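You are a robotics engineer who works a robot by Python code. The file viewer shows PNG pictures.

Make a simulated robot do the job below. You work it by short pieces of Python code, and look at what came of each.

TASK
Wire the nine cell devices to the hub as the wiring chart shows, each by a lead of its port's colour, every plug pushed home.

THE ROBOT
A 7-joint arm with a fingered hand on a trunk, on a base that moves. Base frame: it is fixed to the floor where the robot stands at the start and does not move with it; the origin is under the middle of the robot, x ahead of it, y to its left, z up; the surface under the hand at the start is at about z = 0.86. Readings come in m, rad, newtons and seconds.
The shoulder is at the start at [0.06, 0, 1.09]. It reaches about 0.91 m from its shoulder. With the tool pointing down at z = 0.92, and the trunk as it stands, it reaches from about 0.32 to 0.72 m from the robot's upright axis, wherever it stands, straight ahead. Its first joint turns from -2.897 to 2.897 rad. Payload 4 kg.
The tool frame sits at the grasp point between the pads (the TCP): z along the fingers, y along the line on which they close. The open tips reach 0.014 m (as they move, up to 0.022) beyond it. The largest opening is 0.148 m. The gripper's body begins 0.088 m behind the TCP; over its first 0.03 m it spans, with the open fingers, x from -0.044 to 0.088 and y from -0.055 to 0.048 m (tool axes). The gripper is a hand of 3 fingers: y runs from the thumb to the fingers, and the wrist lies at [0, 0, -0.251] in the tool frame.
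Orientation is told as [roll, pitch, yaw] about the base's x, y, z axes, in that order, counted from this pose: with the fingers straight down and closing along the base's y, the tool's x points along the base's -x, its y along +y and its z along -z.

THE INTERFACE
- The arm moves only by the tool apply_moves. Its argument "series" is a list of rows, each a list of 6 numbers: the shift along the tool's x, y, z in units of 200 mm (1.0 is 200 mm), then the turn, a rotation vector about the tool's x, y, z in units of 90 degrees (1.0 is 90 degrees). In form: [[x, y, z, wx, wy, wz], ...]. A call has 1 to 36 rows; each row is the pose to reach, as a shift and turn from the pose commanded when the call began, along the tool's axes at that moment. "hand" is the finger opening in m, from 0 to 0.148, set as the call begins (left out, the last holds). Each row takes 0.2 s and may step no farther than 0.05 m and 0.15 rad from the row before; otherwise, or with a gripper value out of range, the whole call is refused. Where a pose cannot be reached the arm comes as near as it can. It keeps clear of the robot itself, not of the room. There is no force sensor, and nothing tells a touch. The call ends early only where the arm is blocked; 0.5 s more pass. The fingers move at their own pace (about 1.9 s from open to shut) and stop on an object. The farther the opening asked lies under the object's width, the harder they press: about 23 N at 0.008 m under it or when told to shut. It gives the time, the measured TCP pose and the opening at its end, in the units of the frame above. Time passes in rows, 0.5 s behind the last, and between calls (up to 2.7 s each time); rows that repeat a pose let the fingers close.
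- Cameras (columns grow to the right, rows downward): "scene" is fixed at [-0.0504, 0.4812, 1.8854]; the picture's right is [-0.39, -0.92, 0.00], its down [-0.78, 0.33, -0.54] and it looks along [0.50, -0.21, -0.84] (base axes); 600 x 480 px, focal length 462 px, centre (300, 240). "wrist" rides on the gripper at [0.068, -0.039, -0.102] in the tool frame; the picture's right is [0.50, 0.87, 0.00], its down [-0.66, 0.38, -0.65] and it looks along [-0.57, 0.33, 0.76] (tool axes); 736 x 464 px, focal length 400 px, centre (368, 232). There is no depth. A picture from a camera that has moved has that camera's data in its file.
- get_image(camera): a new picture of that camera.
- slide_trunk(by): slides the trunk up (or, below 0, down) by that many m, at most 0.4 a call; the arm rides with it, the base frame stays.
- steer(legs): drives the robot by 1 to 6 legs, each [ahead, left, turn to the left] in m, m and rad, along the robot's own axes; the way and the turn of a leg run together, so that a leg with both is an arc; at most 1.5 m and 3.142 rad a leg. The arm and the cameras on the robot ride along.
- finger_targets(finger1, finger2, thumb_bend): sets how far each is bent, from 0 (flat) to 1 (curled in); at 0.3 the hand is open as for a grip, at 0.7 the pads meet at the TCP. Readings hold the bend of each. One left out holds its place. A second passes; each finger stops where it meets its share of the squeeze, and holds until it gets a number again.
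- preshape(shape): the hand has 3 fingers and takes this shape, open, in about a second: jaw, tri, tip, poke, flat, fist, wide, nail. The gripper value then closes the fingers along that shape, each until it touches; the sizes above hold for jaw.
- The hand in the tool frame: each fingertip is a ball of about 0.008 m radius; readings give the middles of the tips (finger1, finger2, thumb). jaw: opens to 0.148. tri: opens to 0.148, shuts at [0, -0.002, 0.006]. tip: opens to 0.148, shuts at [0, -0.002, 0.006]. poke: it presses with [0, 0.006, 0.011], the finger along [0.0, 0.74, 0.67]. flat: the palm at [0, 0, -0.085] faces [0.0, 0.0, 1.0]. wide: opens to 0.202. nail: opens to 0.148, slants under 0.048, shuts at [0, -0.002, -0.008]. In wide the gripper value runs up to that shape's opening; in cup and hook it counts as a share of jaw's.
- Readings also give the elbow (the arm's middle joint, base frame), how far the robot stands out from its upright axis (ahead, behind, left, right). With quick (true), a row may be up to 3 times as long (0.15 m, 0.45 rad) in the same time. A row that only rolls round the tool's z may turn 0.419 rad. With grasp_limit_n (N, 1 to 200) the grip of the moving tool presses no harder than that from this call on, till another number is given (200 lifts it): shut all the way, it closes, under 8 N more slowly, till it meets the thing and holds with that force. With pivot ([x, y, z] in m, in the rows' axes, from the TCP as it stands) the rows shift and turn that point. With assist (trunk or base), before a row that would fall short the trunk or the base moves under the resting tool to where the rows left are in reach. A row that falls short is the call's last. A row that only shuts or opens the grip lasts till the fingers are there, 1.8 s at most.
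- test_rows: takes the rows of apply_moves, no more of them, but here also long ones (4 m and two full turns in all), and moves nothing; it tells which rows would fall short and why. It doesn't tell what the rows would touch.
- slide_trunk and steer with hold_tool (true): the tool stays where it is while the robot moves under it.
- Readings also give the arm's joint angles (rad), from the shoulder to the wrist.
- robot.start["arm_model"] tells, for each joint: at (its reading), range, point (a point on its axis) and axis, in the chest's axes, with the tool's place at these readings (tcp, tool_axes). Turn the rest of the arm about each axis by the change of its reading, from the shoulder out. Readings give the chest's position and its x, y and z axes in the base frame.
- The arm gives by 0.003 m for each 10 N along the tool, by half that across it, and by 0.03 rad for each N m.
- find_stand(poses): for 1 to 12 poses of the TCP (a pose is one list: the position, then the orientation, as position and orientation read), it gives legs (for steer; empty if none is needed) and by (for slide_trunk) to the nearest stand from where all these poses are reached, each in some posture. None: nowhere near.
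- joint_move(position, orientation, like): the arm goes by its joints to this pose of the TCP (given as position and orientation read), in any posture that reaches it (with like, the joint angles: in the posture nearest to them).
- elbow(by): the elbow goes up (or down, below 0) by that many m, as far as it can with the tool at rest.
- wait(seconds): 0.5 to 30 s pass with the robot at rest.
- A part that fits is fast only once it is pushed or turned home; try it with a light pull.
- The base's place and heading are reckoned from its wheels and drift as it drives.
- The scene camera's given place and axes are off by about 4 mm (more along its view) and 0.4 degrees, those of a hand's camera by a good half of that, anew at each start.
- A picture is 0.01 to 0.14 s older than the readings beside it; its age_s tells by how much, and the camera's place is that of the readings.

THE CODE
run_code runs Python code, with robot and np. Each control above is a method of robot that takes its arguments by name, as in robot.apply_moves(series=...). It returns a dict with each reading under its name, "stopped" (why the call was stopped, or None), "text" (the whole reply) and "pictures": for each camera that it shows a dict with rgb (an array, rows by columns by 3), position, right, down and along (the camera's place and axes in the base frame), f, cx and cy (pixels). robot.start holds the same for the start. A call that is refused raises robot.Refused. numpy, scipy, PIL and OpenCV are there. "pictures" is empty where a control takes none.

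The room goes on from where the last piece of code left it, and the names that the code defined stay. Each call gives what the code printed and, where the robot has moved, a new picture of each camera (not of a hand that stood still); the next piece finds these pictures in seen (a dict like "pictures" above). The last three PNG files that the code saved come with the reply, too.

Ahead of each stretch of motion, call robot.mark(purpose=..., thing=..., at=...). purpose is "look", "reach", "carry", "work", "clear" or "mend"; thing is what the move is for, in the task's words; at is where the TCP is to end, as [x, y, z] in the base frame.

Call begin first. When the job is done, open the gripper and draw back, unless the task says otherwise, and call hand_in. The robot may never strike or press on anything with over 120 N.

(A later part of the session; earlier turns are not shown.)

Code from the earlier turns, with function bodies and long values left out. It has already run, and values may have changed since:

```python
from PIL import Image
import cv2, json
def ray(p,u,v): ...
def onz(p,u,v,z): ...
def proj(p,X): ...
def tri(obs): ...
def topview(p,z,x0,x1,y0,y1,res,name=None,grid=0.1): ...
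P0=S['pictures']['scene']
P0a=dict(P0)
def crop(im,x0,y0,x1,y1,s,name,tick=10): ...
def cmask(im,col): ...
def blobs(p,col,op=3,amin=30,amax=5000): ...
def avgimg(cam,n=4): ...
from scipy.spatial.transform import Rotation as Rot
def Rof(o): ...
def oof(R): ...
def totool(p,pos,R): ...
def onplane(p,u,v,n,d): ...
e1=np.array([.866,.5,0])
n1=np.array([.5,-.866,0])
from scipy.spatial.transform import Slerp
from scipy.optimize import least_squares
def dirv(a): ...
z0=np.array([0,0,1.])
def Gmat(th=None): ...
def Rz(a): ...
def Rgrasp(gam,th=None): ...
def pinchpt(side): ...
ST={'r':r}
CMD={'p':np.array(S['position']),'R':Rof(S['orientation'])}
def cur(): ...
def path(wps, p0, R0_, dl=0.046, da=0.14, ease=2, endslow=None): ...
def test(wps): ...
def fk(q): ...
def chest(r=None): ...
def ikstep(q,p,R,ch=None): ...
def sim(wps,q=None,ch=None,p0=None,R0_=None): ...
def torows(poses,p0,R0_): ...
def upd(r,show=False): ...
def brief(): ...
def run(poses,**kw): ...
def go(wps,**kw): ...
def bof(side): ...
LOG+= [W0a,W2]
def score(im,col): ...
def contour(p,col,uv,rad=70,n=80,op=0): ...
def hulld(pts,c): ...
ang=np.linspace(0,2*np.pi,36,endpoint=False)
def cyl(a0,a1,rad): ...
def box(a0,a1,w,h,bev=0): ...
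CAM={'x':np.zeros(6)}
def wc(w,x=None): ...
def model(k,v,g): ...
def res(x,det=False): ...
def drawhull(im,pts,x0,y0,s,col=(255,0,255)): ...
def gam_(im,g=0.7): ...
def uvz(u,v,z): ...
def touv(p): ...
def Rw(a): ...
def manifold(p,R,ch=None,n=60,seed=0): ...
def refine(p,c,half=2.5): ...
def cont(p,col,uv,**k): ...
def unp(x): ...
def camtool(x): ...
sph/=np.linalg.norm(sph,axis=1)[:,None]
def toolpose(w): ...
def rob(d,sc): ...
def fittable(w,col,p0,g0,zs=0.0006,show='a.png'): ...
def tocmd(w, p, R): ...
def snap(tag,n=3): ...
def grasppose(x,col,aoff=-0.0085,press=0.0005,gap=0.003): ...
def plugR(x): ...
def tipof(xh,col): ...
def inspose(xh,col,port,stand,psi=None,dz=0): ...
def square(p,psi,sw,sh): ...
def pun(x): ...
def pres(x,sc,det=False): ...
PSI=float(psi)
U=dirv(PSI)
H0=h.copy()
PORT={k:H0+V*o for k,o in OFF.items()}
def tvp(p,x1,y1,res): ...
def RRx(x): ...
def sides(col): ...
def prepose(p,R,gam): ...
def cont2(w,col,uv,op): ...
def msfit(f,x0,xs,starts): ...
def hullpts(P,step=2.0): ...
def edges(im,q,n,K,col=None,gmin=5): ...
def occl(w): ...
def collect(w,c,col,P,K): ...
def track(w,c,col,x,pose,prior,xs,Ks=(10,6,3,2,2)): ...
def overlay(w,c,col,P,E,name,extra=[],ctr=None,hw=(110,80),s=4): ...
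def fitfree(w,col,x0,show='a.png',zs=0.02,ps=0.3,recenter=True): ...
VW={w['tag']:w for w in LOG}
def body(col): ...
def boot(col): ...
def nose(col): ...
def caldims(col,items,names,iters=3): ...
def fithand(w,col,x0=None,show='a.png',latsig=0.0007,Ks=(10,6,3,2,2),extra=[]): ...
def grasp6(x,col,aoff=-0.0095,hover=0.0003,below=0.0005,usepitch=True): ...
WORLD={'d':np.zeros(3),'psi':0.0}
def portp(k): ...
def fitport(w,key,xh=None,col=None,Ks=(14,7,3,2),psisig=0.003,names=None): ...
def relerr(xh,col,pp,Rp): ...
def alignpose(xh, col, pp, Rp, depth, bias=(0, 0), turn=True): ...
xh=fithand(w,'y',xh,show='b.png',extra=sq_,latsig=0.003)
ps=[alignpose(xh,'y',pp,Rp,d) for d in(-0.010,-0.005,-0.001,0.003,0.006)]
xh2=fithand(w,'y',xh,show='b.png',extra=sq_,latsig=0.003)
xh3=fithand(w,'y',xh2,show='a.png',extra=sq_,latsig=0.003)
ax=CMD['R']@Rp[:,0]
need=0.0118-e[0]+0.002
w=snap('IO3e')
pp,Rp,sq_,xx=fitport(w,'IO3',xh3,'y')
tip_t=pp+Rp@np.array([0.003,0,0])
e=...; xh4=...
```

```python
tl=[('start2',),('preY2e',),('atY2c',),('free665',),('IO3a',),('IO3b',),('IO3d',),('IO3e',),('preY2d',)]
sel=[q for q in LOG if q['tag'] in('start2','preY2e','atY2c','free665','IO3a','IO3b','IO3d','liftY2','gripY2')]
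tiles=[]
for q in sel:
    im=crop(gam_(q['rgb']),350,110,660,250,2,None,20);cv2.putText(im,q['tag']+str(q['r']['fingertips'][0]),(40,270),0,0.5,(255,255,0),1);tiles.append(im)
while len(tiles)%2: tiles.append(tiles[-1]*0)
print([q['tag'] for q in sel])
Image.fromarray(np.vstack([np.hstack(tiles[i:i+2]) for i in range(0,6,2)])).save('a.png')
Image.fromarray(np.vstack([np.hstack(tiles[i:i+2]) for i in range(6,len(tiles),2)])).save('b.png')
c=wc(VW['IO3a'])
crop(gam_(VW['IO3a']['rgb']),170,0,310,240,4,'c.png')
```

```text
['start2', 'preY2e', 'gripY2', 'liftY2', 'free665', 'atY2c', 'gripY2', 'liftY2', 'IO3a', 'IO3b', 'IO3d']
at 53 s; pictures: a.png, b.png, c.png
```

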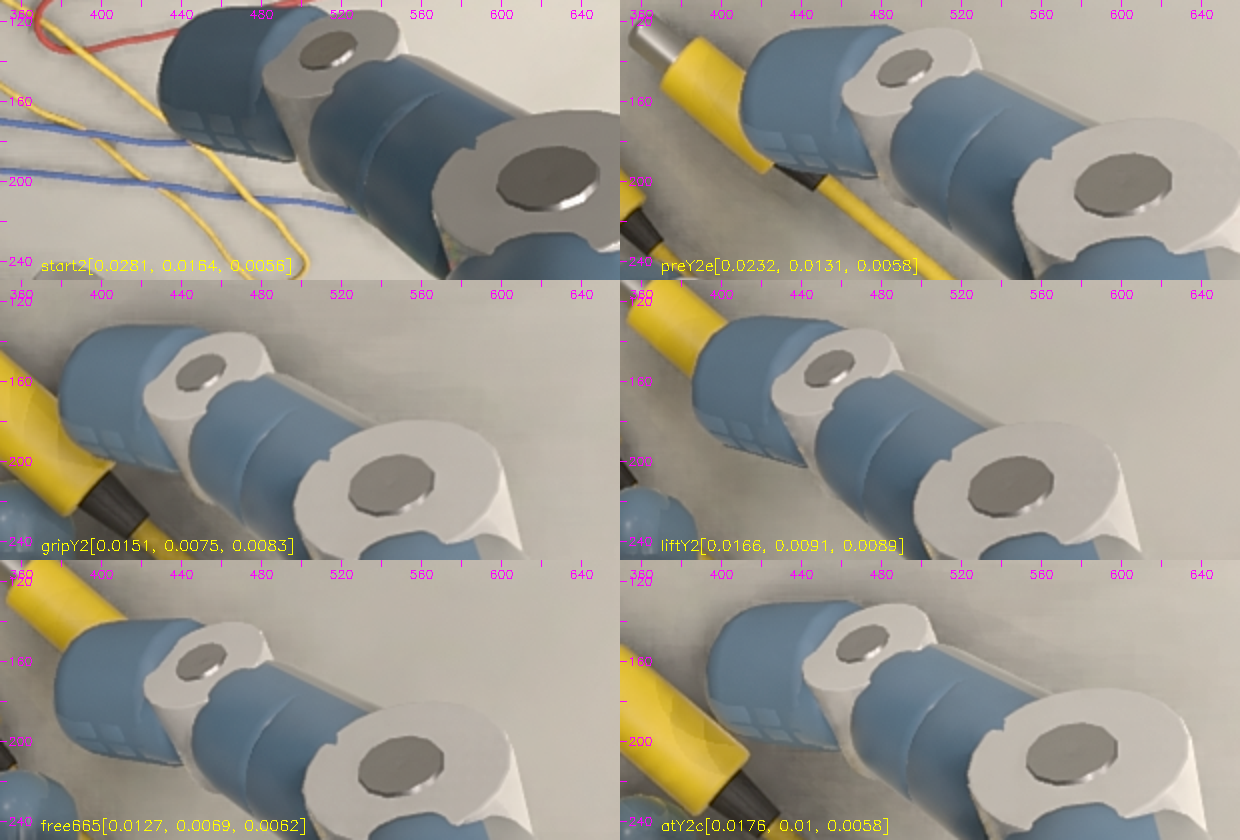

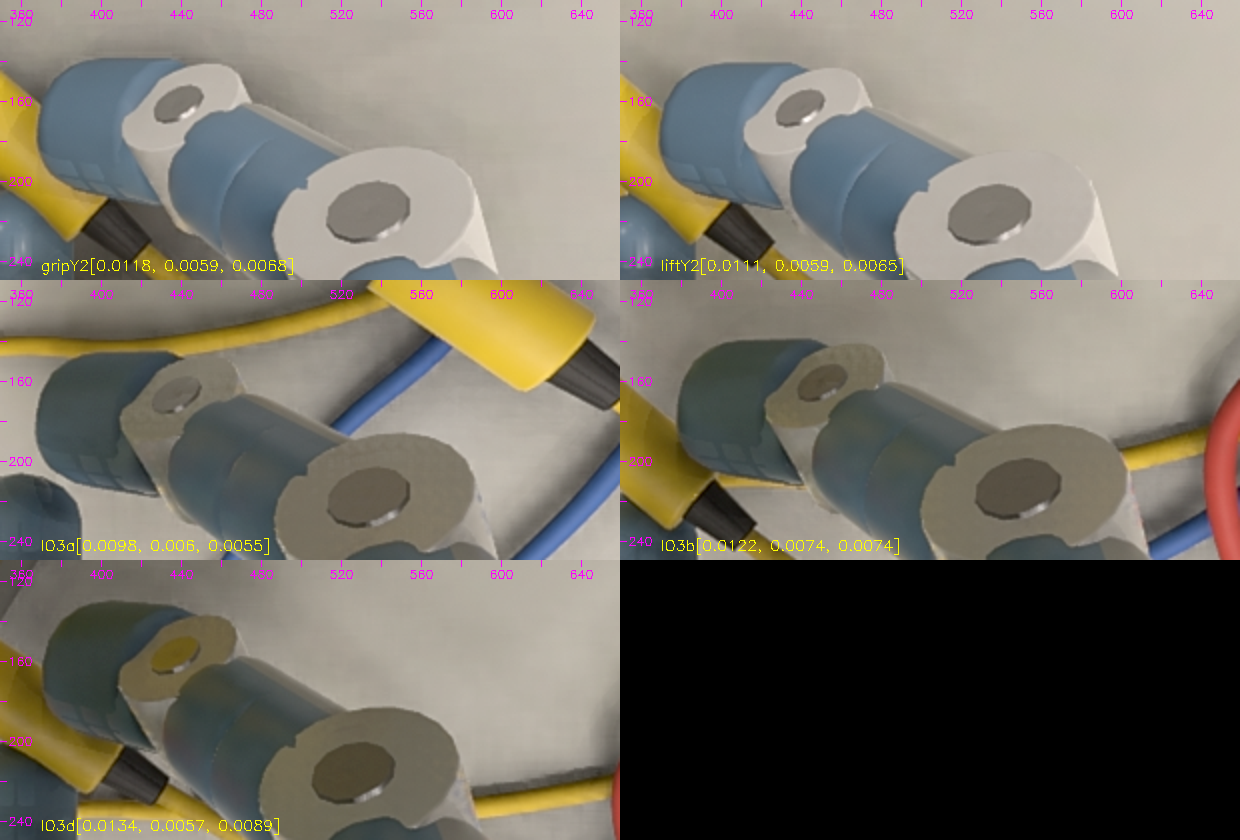

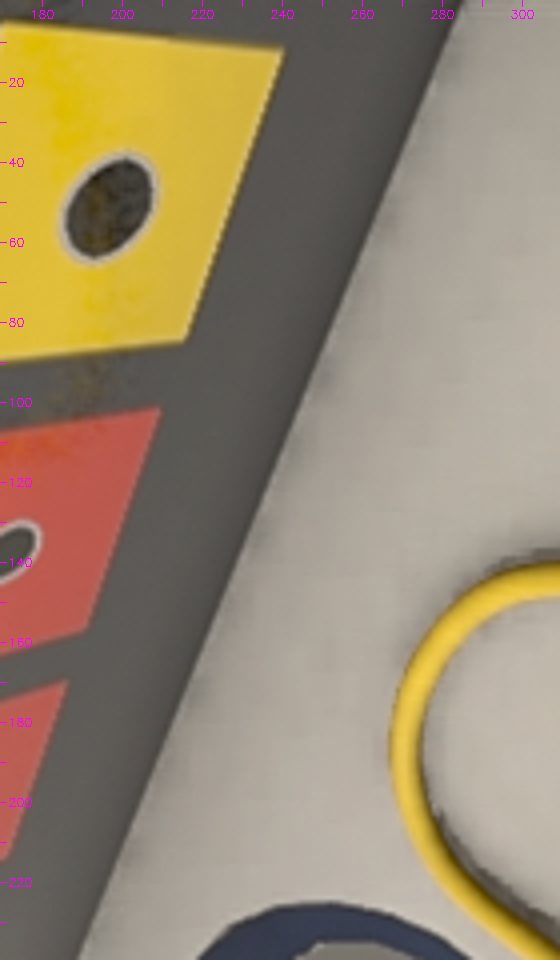

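```python
ct=camtool(CAM['x'])
F={'.3':((720,192),(673,77),(.082,.006)),'.57':((623.5,198.5),(513.5,134.5),(.0326,.006)),'.605':((601,201.5),(492,143),(.026,.006)),'.632':((576,206.5),(471,151),(.0207,.006)),'.665':((550,212.5),(450.5,160.5),(.0148,.006)),'.682':((534,217),(437.5,166.5),(.0114,.006)),
'pressed':((545,212),(450,155.5),(.0155,.0084)),'stopfree':((545,212.5),(454,154),(.0184,.009)),'.682load':((534,215),(439.5,161.5),(.0126,.007)),'.70load':((526,216),(437.5,157),(.013,.0097)),
'.52mv':((625.5,198.5),(531,124),(.0397,.010)),'.81mv':((526,221),(401,202),(-.0058,-.0134)),'.84':((494,233),(373,219),(-.0123,-.0166)),'1.0':((467,243),(327,277),(-.0217,-.0445))}
for k,(a,b,t) in F.items():
    A=onplane(ct,a[0]+.5,a[1]+.5,n1,0.0105);B=onplane(ct,b[0]+.5,b[1]+.5,n1,0.0095)
    A=np.array([A@e1,A[2]]);B=np.array([B@e1,B[2]]);t=np.array(t)
    f=lambda d:'%.4f %5.1f'%(np.linalg.norm(d),np.degrees(np.arctan2(-d[0],d[1])))
    print('%9s'%k,A,B,f(A-[.034,-.094]),f(B-A),f(t-B))
pp_,Rp_,_,_=fitport(VW['IO3a'],'IO3')
for u,v in((285,0),(237,120),(188.7,239)):
    X=onplane(ct,u+.5,v+.5,Rp_[:,0],pp_@Rp_[:,0]);print(Rp_.T@(X-pp_))
```

```text
.3 [ 0.0665 -0.0487] [ 0.0772 -0.0165] 0.0558 -35.7 0.0340 -18.3 0.0230 -12.1
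      .57 [ 0.0563 -0.0433] [ 0.0472 -0.0111] 0.0554 -23.7 0.0334  15.9 0.0225  40.4
     .605 [ 0.0534 -0.0421] [ 0.0422 -0.0105] 0.0554 -20.5 0.0335  19.5 0.0231  44.5
     .632 [ 0.0498 -0.0411] [ 0.0372 -0.0098] 0.0552 -16.6 0.0338  22.0 0.0228  46.2
     .665 [ 0.0458 -0.0402] [ 0.0319 -0.0098] 0.0551 -12.3 0.0334  24.5 0.0233  47.3
     .682 [ 0.0431 -0.0398] [ 0.0285 -0.0097] 0.0550  -9.6 0.0334  26.0 0.0232  47.3
  pressed [ 0.0451 -0.0396] [ 0.0321 -0.0076] 0.0555 -11.5 0.0346  22.0 0.0231  46.2
 stopfree [ 0.0451 -0.0397] [ 0.0332 -0.0078] 0.0554 -11.5 0.0341  20.4 0.0223  41.4
 .682load [ 0.0433 -0.0393] [ 0.0293 -0.008 ] 0.0555  -9.6 0.0343  24.1 0.0224  47.9
  .70load [ 0.042  -0.0388] [ 0.0291 -0.0057] 0.0558  -8.2 0.0356  21.3 0.0222  46.2
    .52mv [ 0.0565 -0.0434] [ 0.0515 -0.0102] 0.0554 -24.0 0.0336   8.7 0.0234  30.2
    .81mv [ 0.0416 -0.04  ] [ 0.0178 -0.0172] 0.0545  -8.0 0.0329  46.3 0.0239  80.8
      .84 [ 0.0358 -0.0399] [ 0.01  -0.019] 0.0541  -1.9 0.0332  50.9 0.0225  84.0
      1.0 [ 0.0306 -0.0398] [-0.0023 -0.0325] 0.0543   3.6 0.0337  77.5 0.0229 121.8
port IO3 shift uvz mm [-0.2  0.1 -0.1] rot [-0.0009  0.0004  0.0001] {'IO3': (101, 1.0), 'DC2': (84, 1.0), 'DC1': (72, 1.0), 'USB': (63, 1.0), 'NB': (54, 1.0), 'NA': (27, 1.0)}
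[-0.     -0.0215 -0.0374]
[ 0.      0.0368 -0.0375]
[ 0.      0.1249 -0.0371]
at 53 s; pictures: none, as the robot has not moved
```

```python
ZT=0.8607
def topuv(c,z,u0,u1,v0,v1,res,name=None,grid=0.02):
    q=dict(c);Rm=Rz(PSI).T;q['position']=Rm@c['position']
    for k in('right','down','along'):q[k]=Rm@c[k]
    q['rgb']=gam_(c['rgb'],0.8);return topview(q,z,u0,u1,v0,v1,res,name,grid)
a=topuv(wc(VW['IO3b']),0.863,0.55,0.76,-0.06,0.16,0.0004);b=topuv(wc(LOG[-1]),0.863,0.55,0.76,-0.06,0.16,0.0004)
Image.fromarray(np.hstack([a,b])).save('a.png')
w=snap('IO3f',1);xh5=fithand(w,'y',xh4,show='b.png',latsig=0.003,Ks=(5,3,2));print(touv(CMD['p']),touv(PORT['IO3']))
```

```text
Traceback (most recent call last):
  File "code54", line 7, in <module>
    a=topuv(wc(VW['IO3b']),0.863,0.55,0.76,-0.06,0.16,0.0004);b=topuv(wc(LOG[-1]),0.863,0.55,0.76,-0.06,0.16,0.0004)
               ~~^^^^^^^^
KeyError: 'IO3b'
at 53 s; pictures: none, as the robot has not moved
```

```python
def vw(t): return [q for q in LOG if q['tag']==t][-1]
a=topuv(wc(vw('IO3b')),0.863,0.55,0.76,-0.06,0.16,0.0004);b=topuv(wc(LOG[-1]),0.863,0.55,0.76,-0.06,0.16,0.0004)
Image.fromarray(np.hstack([a,b])).save('a.png')
w=snap('IO3f',1);xh5=fithand(w,'y',xh4,show='b.png',latsig=0.003,Ks=(5,3,2));print(touv(CMD['p']),touv(PORT['IO3']))
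```

```text
hand: centre(G) mm [ -6.3   1.8 -20.5] ypr [ 1.8 22.2  0. ] pinch in plug mm [ 8.9 -2.3  7.3] half gap 11.8 tip(G) [ 17.5   2.6 -10.7] [(55, 0.73), (33, 0.82), (18, 0.78)]
[0.7294 0.0478 0.9098] [0.7441 0.0467 0.8988]
at 53 s; pictures: a.png, b.png
```

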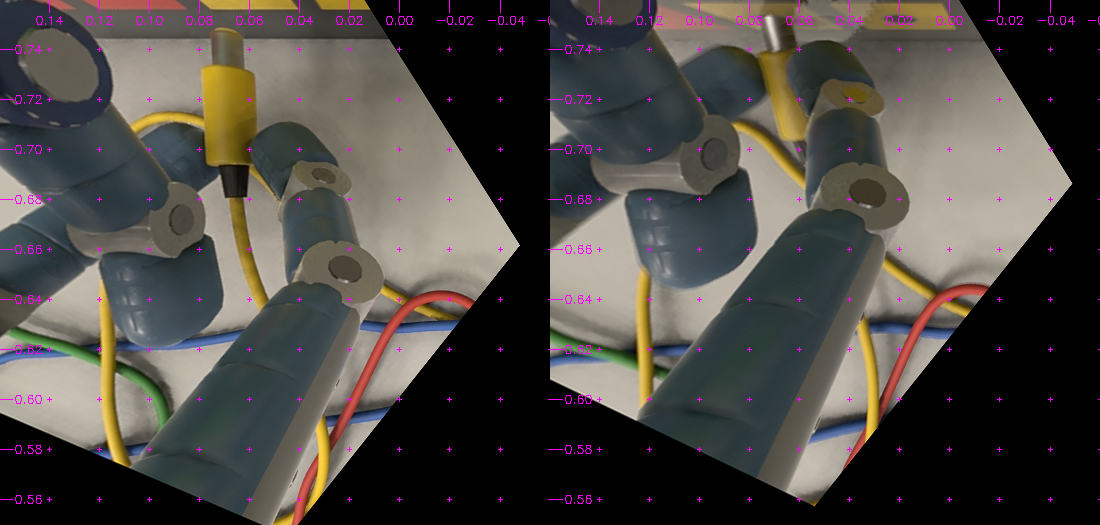

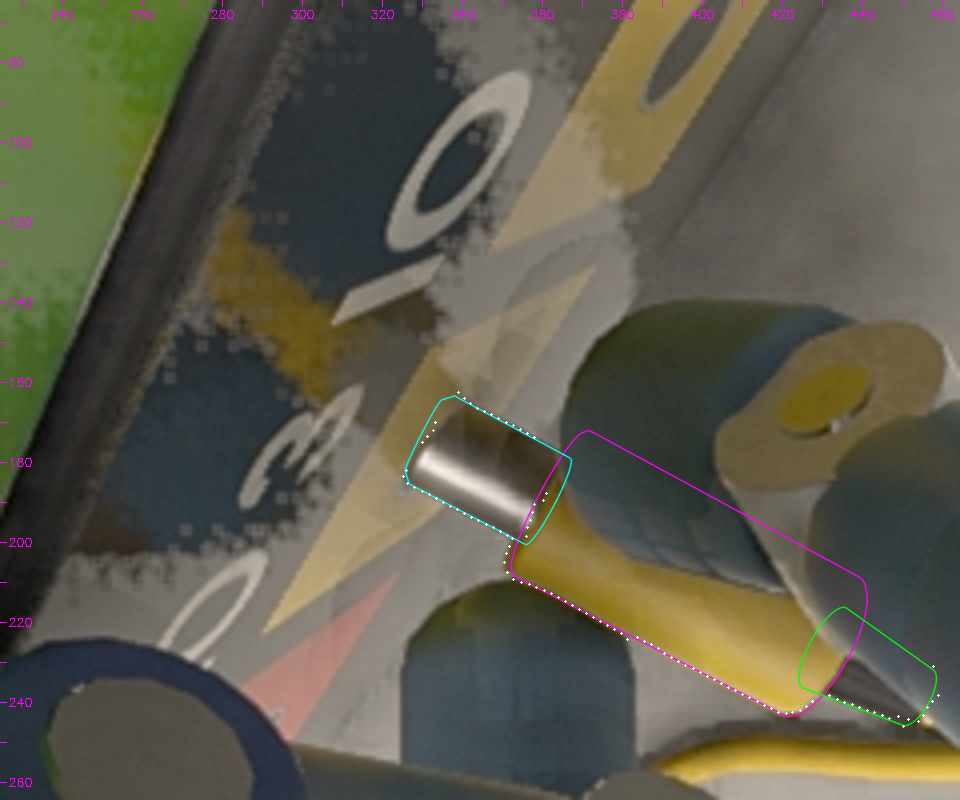

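```python
def snap(tag,n=3):
    robot.get_image(camera='wrist');robot.get_image(camera='wrist')
    w=avgimg('wrist',n);p,R=cur();w['tp']=p;w['tR']=R;w['tag']=tag;w['cp']=CMD['p'].copy();w['cR']=CMD['R'].copy();w['r']={k:v for k,v in ST['r'].items() if k not in('pictures',)};LOG.append(w);return w
robot.mark(purpose='mend',thing='yellow lead plug, lay down to grip anew',at=[float(a) for a in CMD['p']-0.04*U-[0,0,0.018]])
p0=CMD['p'].copy();R=CMD['R']
run([(p0-0.008*U,R),(p0-0.022*U-[0,0,0.006],R),(p0-0.035*U-[0,0,0.014],R),(p0-0.04*U-[0,0,0.018],R)])
w=snap('lay',1);Image.fromarray(w['rgb']).save('a.png')
upd(robot.finger_targets(finger1=0.632,finger2=0.632));brief()
w=snap('laid')
```

```text
t 54.4 p [0.6527 0.2271 0.8924] err mm [-0.   0.   0.6] rot [ 0.    -0.    -0.003] q [ 0.09  0.89  0.72  1.57 -1.16  0.59 -2.2 ] chest [-0.0008, 0.0002, 1.0892] bend [0.7, 0.67, 1.0] tips [[0.0054, 0.0004, 0.0073], [-0.0119, 0.0047, 0.0069], [-0.0003, 0.0281, -0.0399]]
t 56.1 p [0.6527 0.227  0.8923] err mm [-0.  -0.1  0.5] rot [-0.     0.002 -0.002] q [ 0.09  0.89  0.72  1.57 -1.16  0.59 -2.2 ] chest [-0.0009, 0.0002, 1.0892] bend [0.63, 0.63, 0.99] tips [[0.018, 0.0104, 0.0052], [-0.018, 0.0112, 0.0069], [-0.0002, 0.0284, -0.0389]]
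at 56 s; pictures: scene, wrist, a.png
```

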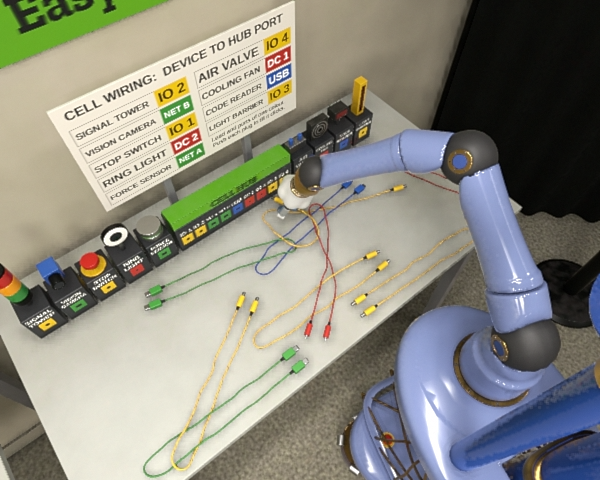

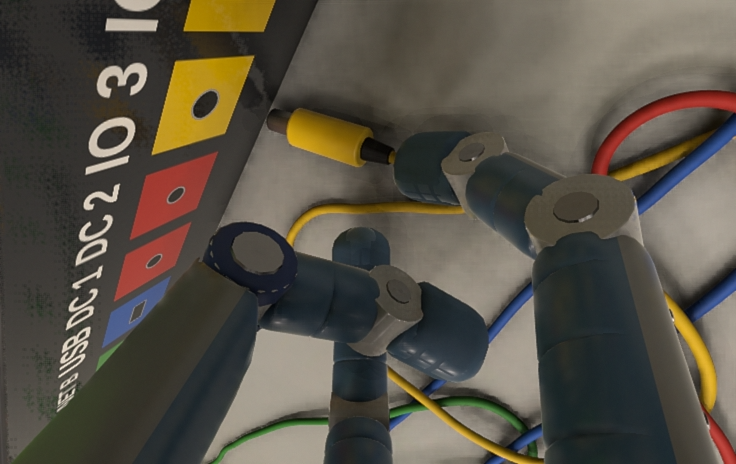

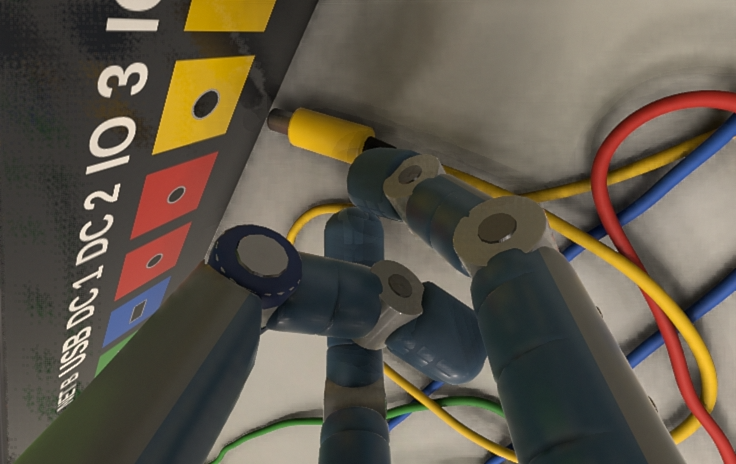

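```python
c=wc(w);a=onz(c,328,138,0.8677);b_=onz(c,280,122,0.8677);x=fitfree(w,'y',np.r_[a,np.arctan2(*(b_-a)[1::-1])],zs=0.001);print(touv(x[:3]),np.degrees(x[3]-PSI))
# scene camera calibration from the ports
sp={'LB':(362.4,131.9),'CR':(343.3,143.5),'CF':(323.5,155.4),'AV':(302.7,168.4),'IO4':(283.3,180.0),'IO3':(272.2,186.7),'DC2':(260.9,193.5),'DC1':(249.4,200.5),'USB':(237.5,207.7),'NB':(225.4,215.2),'NA':(213,222.7),'IO2':(200.4,230.5),'IO1':(187.5,238.4),'FS':(163.9,252.9),'RL':(136.8,269.3),'SS':(108.1,286.8),'VC':(78.2,305),'ST':(47.1,323.9)}
X3=[PORT[k] for k in sp]+[[.5898,-.0876,.8677],[.5526,-.0704,.8677],[.6604,.0367,.8665],[.6293,.0133,.8665],[.4255,.0799,.8677],[.4866,-.2974,.8675],[.4649,-.2692,.8675]]
u2=list(sp.values())+[(397.9,187.6),(399.2,199.2),(346.4,183.3),(359,188.6),(372.5,254.9),(482.9,191.3),(478.6,200)]
X3=np.array(X3);u2=np.array(u2)+.5
fs=lambda y:np.r_[(proj(wc(P0,y),X3)-u2).ravel()/0.25,y[:3]/[.004,.004,.012],y[3:]/.007]
SCX=least_squares(fs,np.zeros(6),x_scale=.001).x;print(SCX,np.round(proj(wc(P0,SCX),X3)-u2,1).T)
sc_=wc(P0a,SCX)
for nm,(u,v) in {'hub top':(172,223.5),'hub band':(174.5,231),'ST top':(20.3,322),'hub bot':(182.5,250),'hub topR':(289.5,153.5)}.items(): print(nm,touv(onplane(sc_,u+.5,v+.5,U,H0@U)))
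for nm,(u,v) in {'hub top':(395,336),'hub top2':(480,348),'hub band':(403.5,315)}.items(): print(nm,touv(onplane(wc(vw('start')),u+.5,v+.5,U,H0@U)))
tp,tR=toolpose(vw('start'))
im=crop(P0a['rgb'],440,90,520,150,12,None)
ctl=camtool(CAM['x']);Cm=np.stack([ctl[k] for k in('along','right','down')],1)
CB=box(-0.026,0.002,0.032,0.024)@Cm.T+ctl['position']
drawhull(im,proj(sc_,CB@tR.T+tp),440,90,12);Image.fromarray(im).save('b.png');print(CB.min(0),CB.max(0))
```

```text
plug y [0.6781 0.2329 0.8685] above rest mm 0.9 yaw 0.685 pitch,roll deg [-3.3 -0. ] [(103, 0.99), (30, 1.0), (21, 0.95)]
[0.7154 0.0468 0.8685] 24.0454987181271
[ 0.0014 -0.0016  0.0038 -0.0071  0.      0.0057] [[ 0.5  0.4  0.2  0.4  0.3  0.2  0.2  0.   0.1  0.1  0.1  0.1  0.1 -0.1 -0.3 -0.1 -0.1 -0.3 -0.2 -0.2  0.  -0.1 -0.5 -0.4 -0.1]
 [-0.1  0.   0.2 -0.2 -0.   0.1  0.2  0.3  0.3  0.1  0.2  0.  -0.  -0.1  0.1 -0.  -0.1  0.  -0.2 -0.  -0.1  0.1 -0.3 -0.4 -0.1]]
hub top [0.7441 0.3342 0.9853]
hub band [0.7441 0.3357 0.9546]
ST top [0.7441 0.7112 0.9571]
hub bot [0.7441 0.3358 0.8656]
hub topR [ 0.7441 -0.0141  0.9887]
hub top [ 0.7441 -0.0302  0.9904]
hub top2 [0.7441 0.0818 0.9887]
hub band [ 0.7441 -0.017   0.9567]
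[ 0.0495 -0.0623 -0.1226] [ 0.0971 -0.0164 -0.0857]
at 56 s; pictures: a.png, b.png
```

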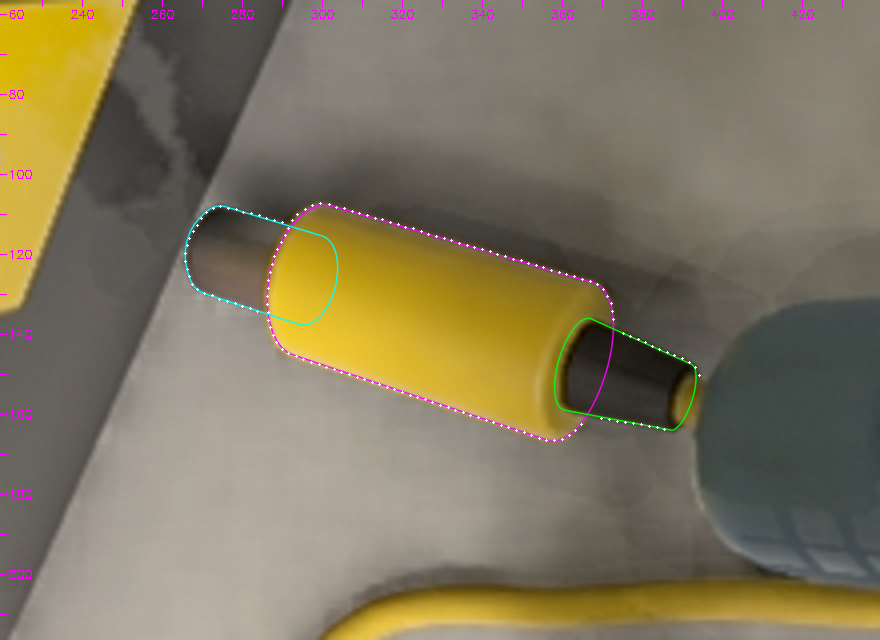

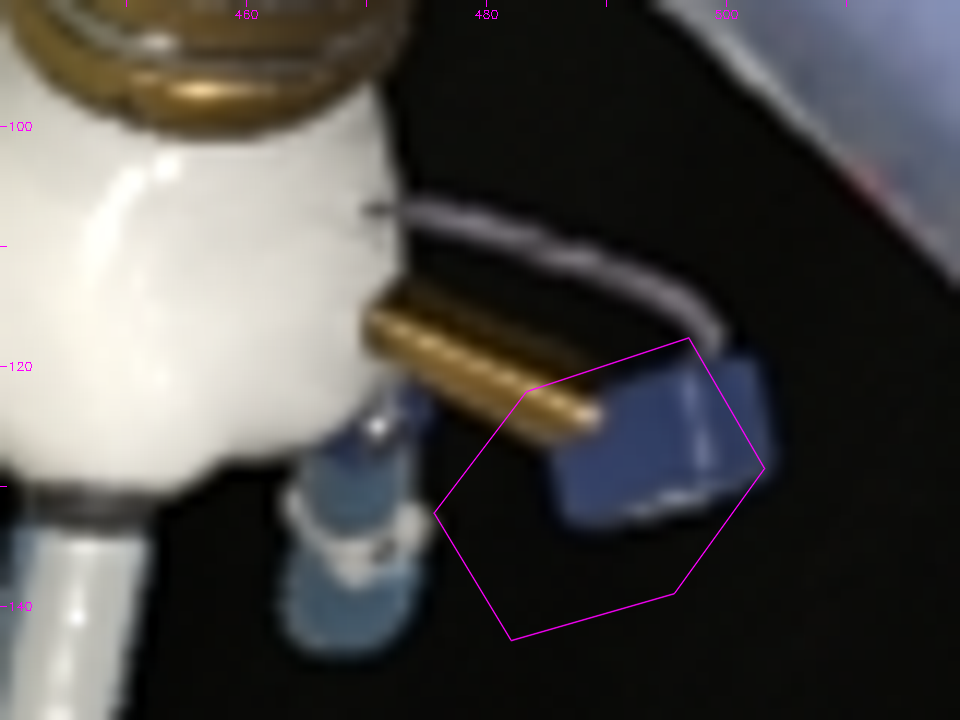

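```python
def capsule(a,b,r,n=6): return np.concatenate([np.array(a)+(np.array(b)-np.array(a))*t+r*sph[:120] for t in np.linspace(0,1,n)])
def fpts(az,J,rs=(0.0115,0.0105,0.0095)):
    e=np.array([np.cos(az),np.sin(az),0]);P=[e*r+z0*z for r,z in J];return np.concatenate([capsule(P[i],P[i+1],rs[i]) for i in range(3)])
JF=[(.034,-.094),(.048,-.041),(.035,-.01),(.018,.006)];JT=[(.034,-.094),(.0235,-.040),(-.007,-.028),(-.028,-.038)]
CB=box(-0.032,-0.002,0.028,0.02)@Cm.T+ctl['position']
HAND={'f1':fpts(np.pi/6,JF),'f2':fpts(5*np.pi/6,JF),'th':fpts(-np.pi/2,JT),'cam':np.concatenate([CB*t+CB[::-1]*(1-t) for t in(0,.5)]+[CB[i]*t+CB*(1-t) for i in range(8) for t in(.25,.5,.75)]),
'palm':np.array([[.05*np.cos(t),.05*np.sin(t),z] for t in ang for z in(-.088,-.1,-.115,-.136)])}
def clearance(p,R):
    out={}
    for k,m in HAND.items():
        q=(m@R.T+p-H0-WORLD['d'])@Rz(PSI+WORLD['psi']);top=np.where((q[:,1]>-0.03)&(q[:,1]<0.335),0.091,0.06)
        d=np.hypot(np.maximum(-q[:,0],0),np.maximum(q[:,2]-top,0))-np.maximum(np.minimum(q[:,0],top-q[:,2]),0);out[k]=round(float(d.min())*1e3,1)
    return out
p,R=grasp6(x,'y',usepitch=False,hover=-0.0003);print(p,clearance(p,R))
print(test([(p,R)]))
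pi_,Ri_=inspose(xh,'y',PORT['IO3'],-0.012);print(clearance(pi_,Ri_))
```

```text
[0.6738 0.2294 0.8798] {'f1': 22.5, 'f2': 35.2, 'th': 22.2, 'cam': 5.3, 'palm': 29.5}
every row is in reach
fingertips at the last pose, as now bent (base frame): [[0.681, 0.211, 0.869], [0.658, 0.239, 0.869], [0.641, 0.202, 0.898]]
{'f1': 15.8, 'f2': 16.1, 'th': 6.5, 'cam': 26.7, 'palm': 25.4}
at 56 s; pictures: scene, wrist
```

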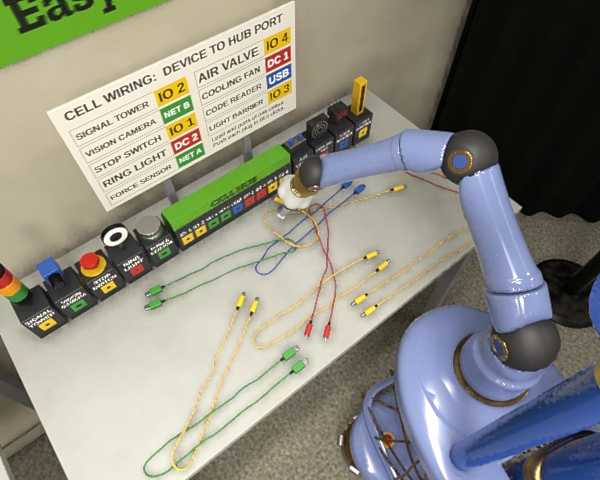

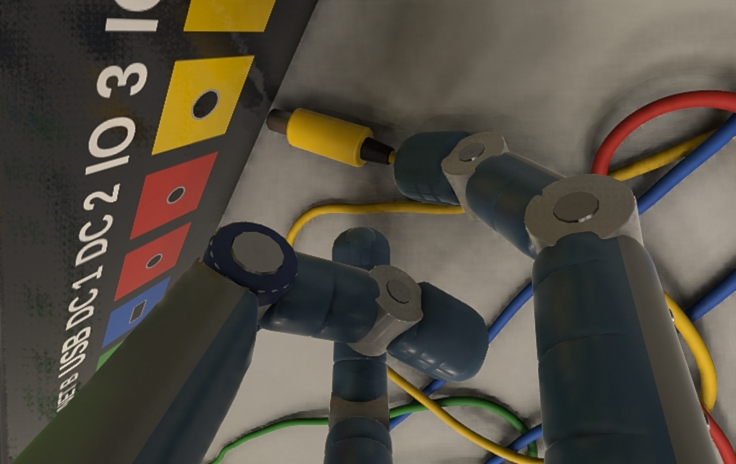

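```python
def showgrasp(w,p,R,col,name='a.png',half=0.05,res=0.00015,z=None):
    c=wc(w);m=touv(p);im=topuv(c,z or ZT+0.002,m[0]-half,m[0]+half,m[1]-half,m[1]+half,res)
    so,sp=sides(col)
    for s_ in(-1,1):
        for sd,cl in((so,(255,0,255)),(0.0125,(0,255,255))):
            t=touv(p+R@(pinchpt(sd)+[s_*sd,0,0]));cv2.circle(im,tvp(t,m[0]+half,m[1]+half,res),int(0.007/res),cl,1)
    Image.fromarray(im).save(name)
showgrasp(w,p,R,'y')
```

```text
at 56 s; pictures: a.png
```

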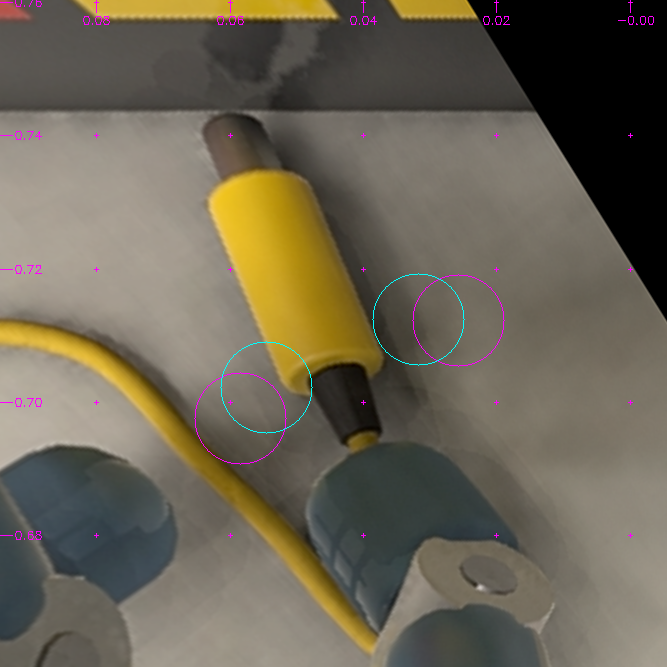

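```python
xg=x.copy();xg[:3]=x[:3]-0.009*dirv(x[3])+0.009*dirv(x[3]-0.06);xg[3]-=0.06
p,R=grasp6(xg,'y',aoff=-0.009,usepitch=False,hover=-0.0006);print(p,clearance(p,R))
robot.mark(purpose='mend',thing='yellow lead plug, grip anew',at=[float(a) for a in p])
go([(p-0.004*dirv(x[3])+[0,0,0.012],R),(p,R)],dl=0.02,ease=1,endslow=3)
w=snap('atY2e');xh=fithand(w,'y',latsig=0.003,show=None)
upd(robot.finger_targets(finger1=0.666,finger2=0.666));brief()
w=snap('lightY2e');xh=fithand(w,'y',xh,latsig=0.003)
```

```text
[0.6743 0.2295 0.8795] {'f1': 22.9, 'f2': 33.8, 'th': 21.6, 'cam': 9.6, 'palm': 30.3}
t 57.8 p [0.6738 0.2276 0.8793] err mm [-0.5 -1.9 -0.2] rot [-0.001 -0.001 -0.003] q [ 0.25  1.05  0.89  1.48 -1.12  0.55 -2.74] chest [-0.0011, 0.0001, 1.0893] bend [0.63, 0.64, 1.0] tips [[0.018, 0.0104, 0.0052], [-0.0177, 0.0106, 0.005], [-0.0002, 0.0284, -0.0389]]
hand: centre(G) mm [  7.4   0.8 -11.6] ypr [ 3.1 -2.5  0. ] pinch in plug mm [-14.   -0.2   1.3] half gap 17.8 tip(G) [ 33.    2.2 -12.7] [(97, 0.96), (38, 1.0), (35, 0.8)]
t 59.1 p [0.6741 0.2281 0.8792] err mm [-0.2 -1.4 -0.3] rot [-0.001 -0.001 -0.003] q [ 0.25  1.05  0.89  1.48 -1.12  0.55 -2.74] chest [-0.0009, 0.0002, 1.0893] bend [0.65, 0.65, 1.0] tips [[0.0148, 0.0127, 0.0042], [-0.0143, 0.0119, 0.0045], [-0.0002, 0.0284, -0.0389]]
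hand: centre(G) mm [  2.6  -0.4 -11.6] ypr [ 1.9 -1.5  0. ] pinch in plug mm [-11.1   0.5   1.4] half gap 14.6 tip(G) [ 28.3   0.4 -12.2] [(90, 0.98), (40, 0.9), (29, 0.93)]
at 59 s; pictures: scene, wrist, a.png
```

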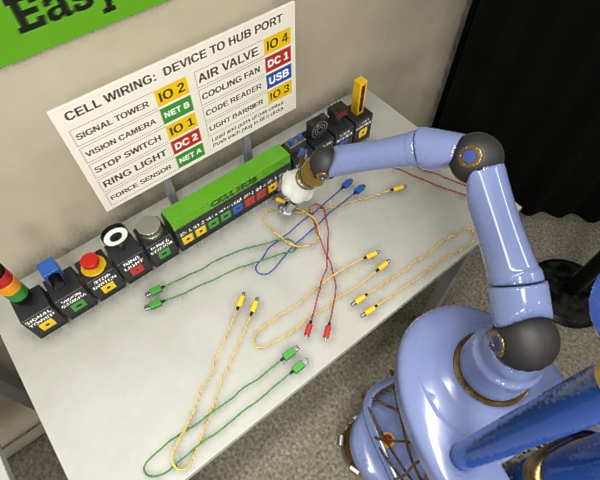

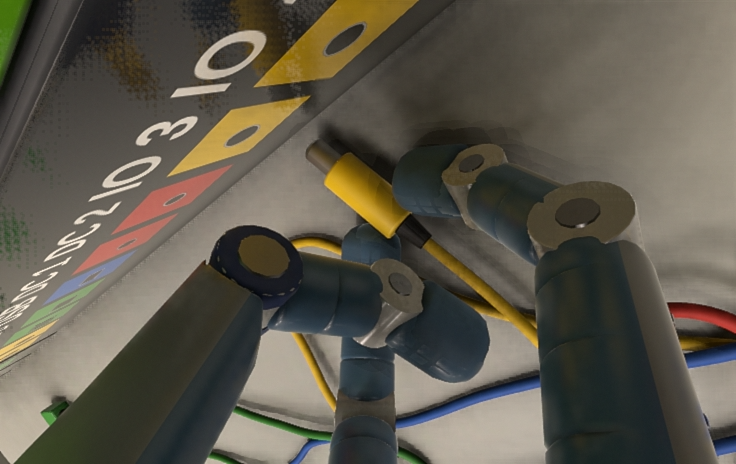

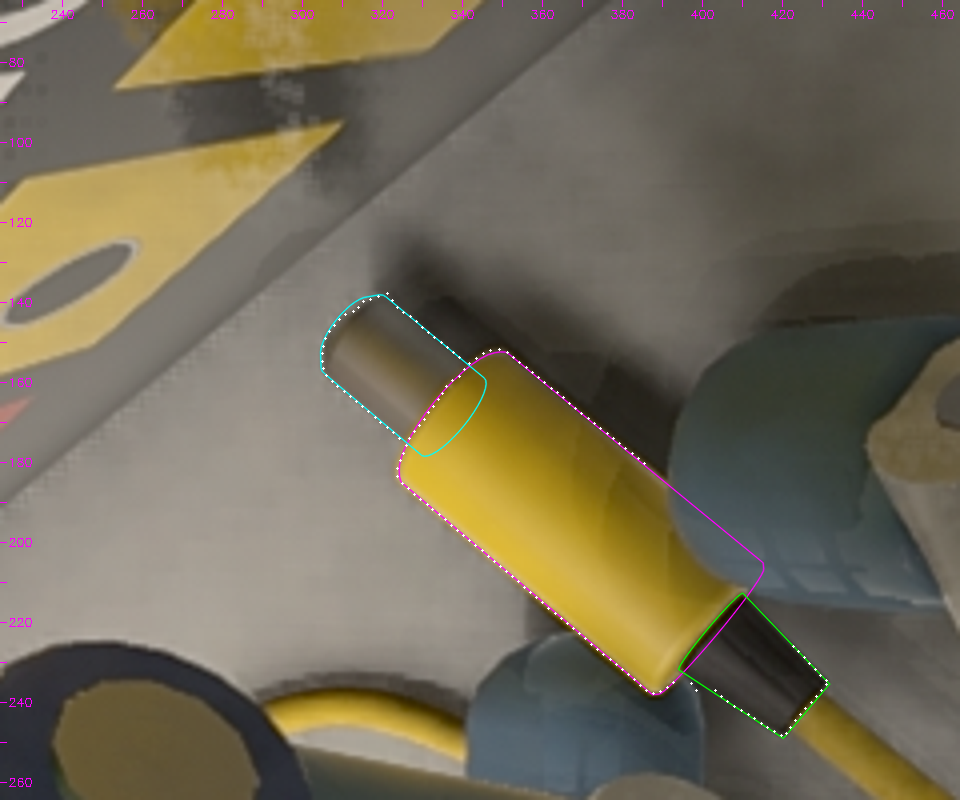

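```python
upd(robot.finger_targets(finger1=0.85,finger2=0.85));brief()
w=snap('firmY2e');xh=fithand(w,'y',xh,latsig=0.003)
```

```text
t 60.3 p [0.6737 0.2285 0.8794] err mm [-0.6 -1.  -0.1] rot [-0.001 -0.001 -0.003] q [ 0.25  1.05  0.89  1.48 -1.12  0.55 -2.74] chest [-0.0008, 0.0002, 1.0892] bend [0.69, 0.68, 1.0] tips [[0.0125, 0.0047, 0.0032], [-0.0131, 0.0042, 0.004], [-0.0001, 0.0281, -0.0388]]
hand: centre(G) mm [ 9.6  0.8 -7. ] ypr [ 1.7 -2.3 -0. ] pinch in plug mm [-11.7  -0.2   1.2] half gap 12.8 tip(G) [35.3  1.6 -8.1] [(90, 0.96), (40, 1.0), (23, 0.7)]
at 60 s; pictures: scene, wrist, a.png
```

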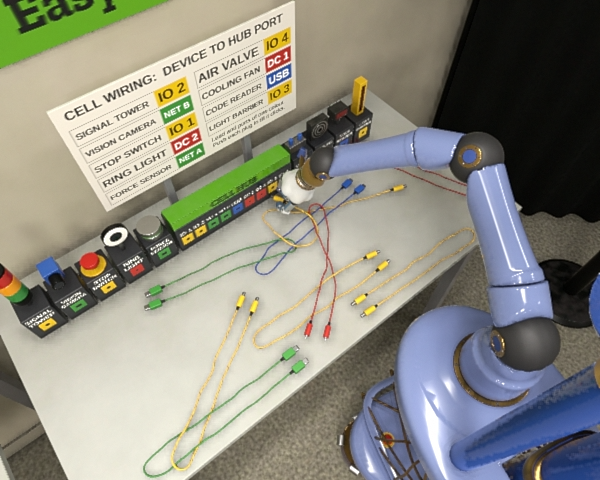

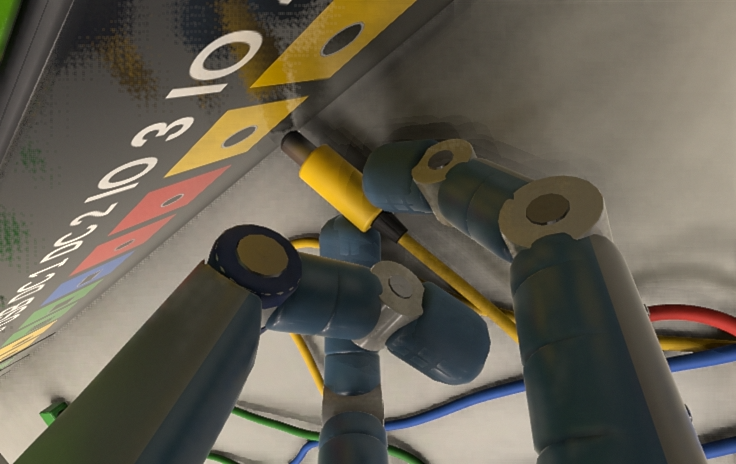

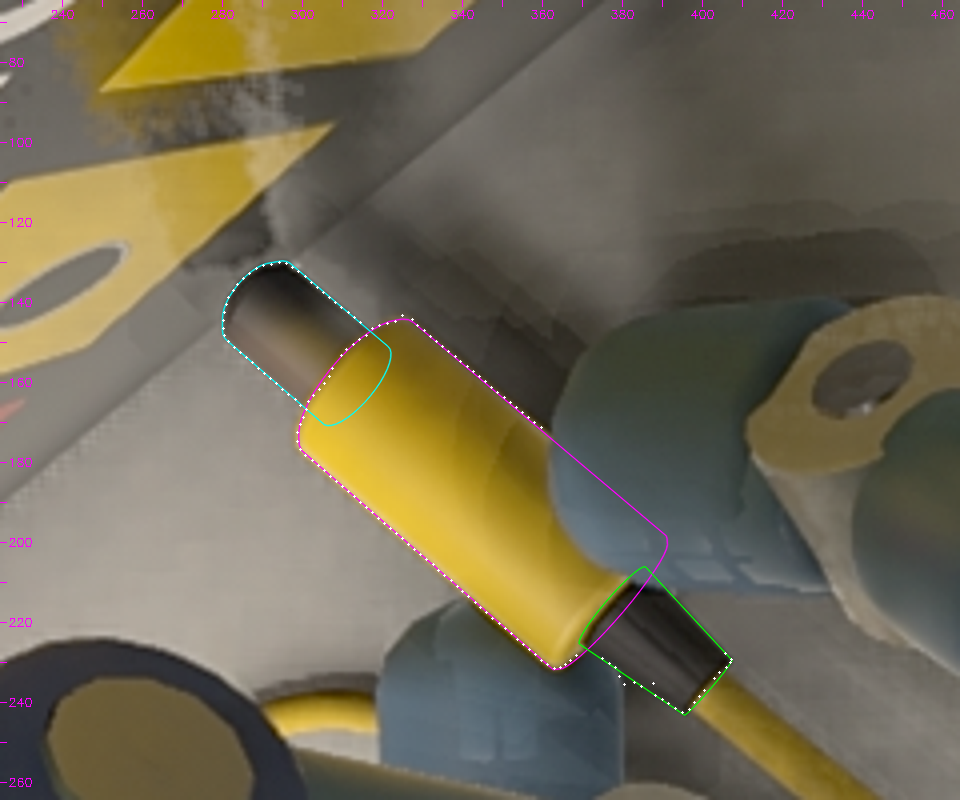

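```python
robot.mark(purpose='carry',thing='yellow lead plug to hub port IO 3',at=[float(a) for a in PORT['IO3']-0.043*U+[0,0,0.008]])
p,R=inspose(xh,'y',PORT['IO3'],0.008);p0=CMD['p']
Rm=Slerp([0,1],Rot.from_matrix([CMD['R'],R]))(0.5).as_matrix()
go([((p0+p)/2-0.009*U+[0,0,0.002],Rm),(p,R)],dl=0.02,endslow=3)
w=snap('IO3g');xh=fithand(w,'y',xh,latsig=0.003,show=None);pp,Rp,sq_,xx=fitport(w,'IO3',xh,'y');xh=fithand(w,'y',xh,show='b.png',extra=sq_,latsig=0.003);e,a=relerr(xh,'y',pp,Rp)
```

```text
t 61.9 p [0.665  0.2286 0.9058] err mm [1.2 0.2 0.3] rot [-0.005  0.001 -0.003] q [ 0.04  0.84  0.63  1.59 -1.23  0.52 -2.06] chest [-0.0009, 0.0002, 1.0892] bend [0.69, 0.68, 1.0] tips [[0.0125, 0.0047, 0.0032], [-0.0131, 0.0042, 0.004], [-0.0001, 0.0281, -0.0388]]
hand: centre(G) mm [ 9.9  1.5 -8. ] ypr [ 1.5 -0.1 -0. ] pinch in plug mm [-12.   -0.9   2.7] half gap 12.8 tip(G) [35.6  2.2 -8.1] [(90, 0.98), (40, 0.97), (23, 0.91)]
port IO3 shift uvz mm [0.9 1.1 1.2] rot [-0.0003  0.0003  0.0008] {'IO4': (66, 1.0), 'IO3': (85, 1.0), 'DC2': (49, 1.0)}
hand: centre(G) mm [ 9.9  1.5 -8. ] ypr [ 1.5 -0.1 -0. ] pinch in plug mm [-12.   -0.9   2.7] half gap 12.8 tip(G) [35.6  2.2 -8.1] [(90, 0.98), (40, 0.97), (23, 0.91)]
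tip from socket (in, left, up) mm [-7.81 -1.63 -1.32] ypr [-0.3  2.2 -0.1]
at 62 s; pictures: scene, wrist, b.png
```

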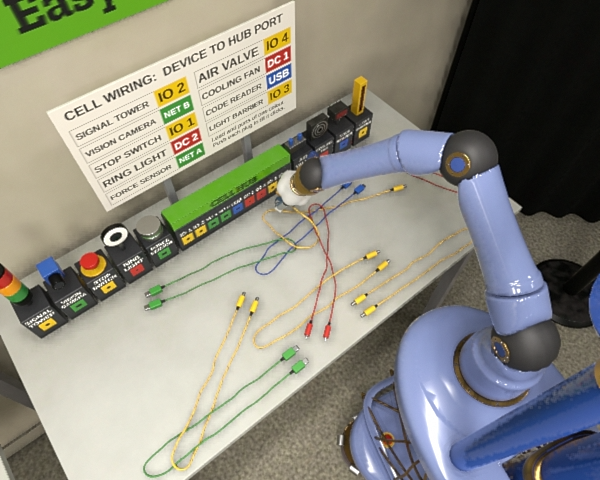

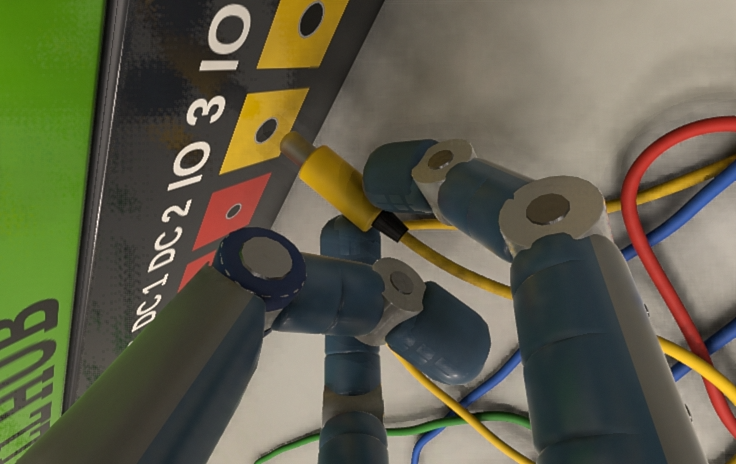

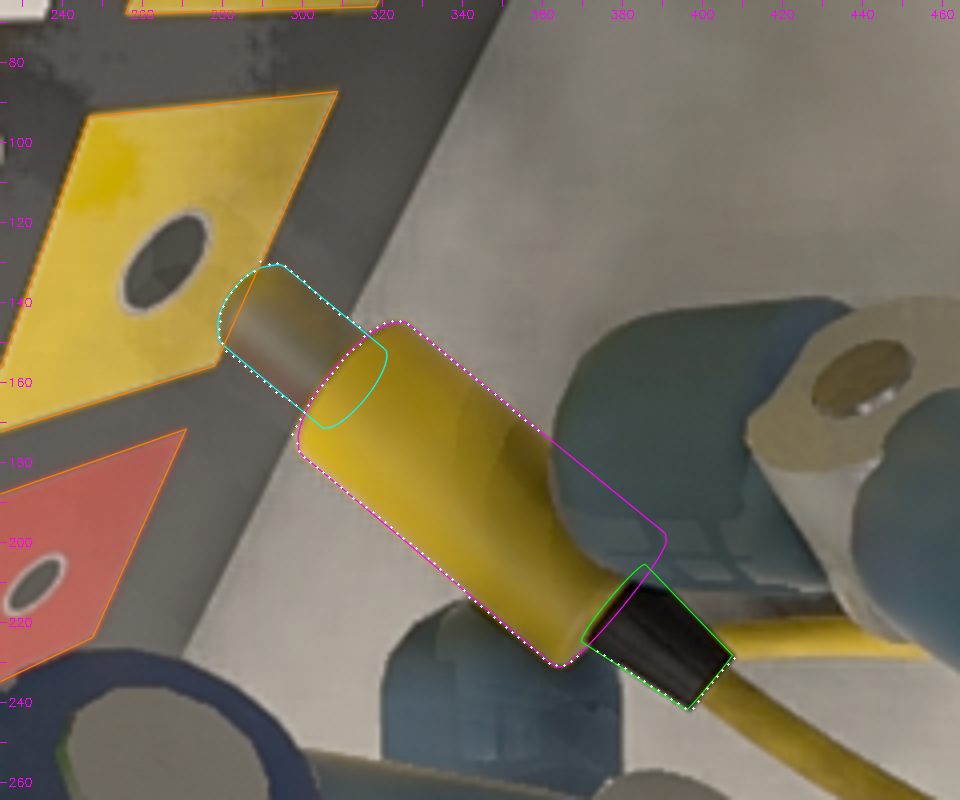

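```python
def fuse(xh,w,k=0.5,mid=None):
    # slide the fit along the camera's ray so that it lies more nearly midway between the fingers
    T=np.array(w['r']['fingertips']);mid=(T[0]+T[1])/2 if mid is None else mid
    R=plugR(xh);lat=(R.T@(mid-xh[:3]))[1];d=xh[:3]-camtool(CAM['x'])['position'];d/=np.linalg.norm(d)
    y=xh.copy();y[:3]+=d*k*lat/(d@R[:,1]);return y
xf=fuse(xh,w);relerr(xf,'y',pp,Rp)
robot.mark(purpose='work',thing='push yellow plug into hub port IO 3',at=[float(a) for a in PORT['IO3']-0.022*U+[0,0,0.008]])
run([alignpose(xf,'y',pp,Rp,d) for d in(-0.005,-0.002,0.002,0.005,0.008)])
w=snap('IO3h');pp,Rp,sq_,xx=fitport(w,'IO3',xh,'y');xh2=fithand(w,'y',xh,show='b.png',extra=sq_,latsig=0.001);e,a=relerr(xh2,'y',pp,Rp)
```

```text
tip from socket (in, left, up) mm [-8.03 -2.06 -0.63] ypr [-0.3  2.2 -0.1]
t 63.3 p [0.6785 0.2332 0.9064] err mm [-0.6 -1.3 -1.1] rot [-0.004  0.009  0.001] q [ 0.05  0.91  0.7   1.47 -1.13  0.61 -2.22] chest [-0.0013, 0.0001, 1.0893] bend [0.68, 0.68, 1.0] tips [[0.0124, 0.0049, 0.0036], [-0.0125, 0.0055, 0.0045], [-0.0001, 0.0281, -0.0388]]
port IO3 shift uvz mm [0.2 1.1 1.1] rot [-0.0002  0.0002  0.0008] {'IO4': (79, 1.0), 'IO3': (75, 1.0), 'DC2': (32, 1.0)}
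hand: centre(G) mm [ 7.7  0.7 -7.8] ypr [-0.9  6.2  0. ] pinch in plug mm [-10.   -0.8   2.8] half gap 12.4 tip(G) [33.3  0.3 -5. ] [(81, 0.99), (36, 0.89), (24, 1.0)]
tip from socket (in, left, up) mm [ 3.42 -1.03  1.5 ] ypr [-2.3  5.9  0.1]
at 63 s; pictures: scene, wrist, b.png
```

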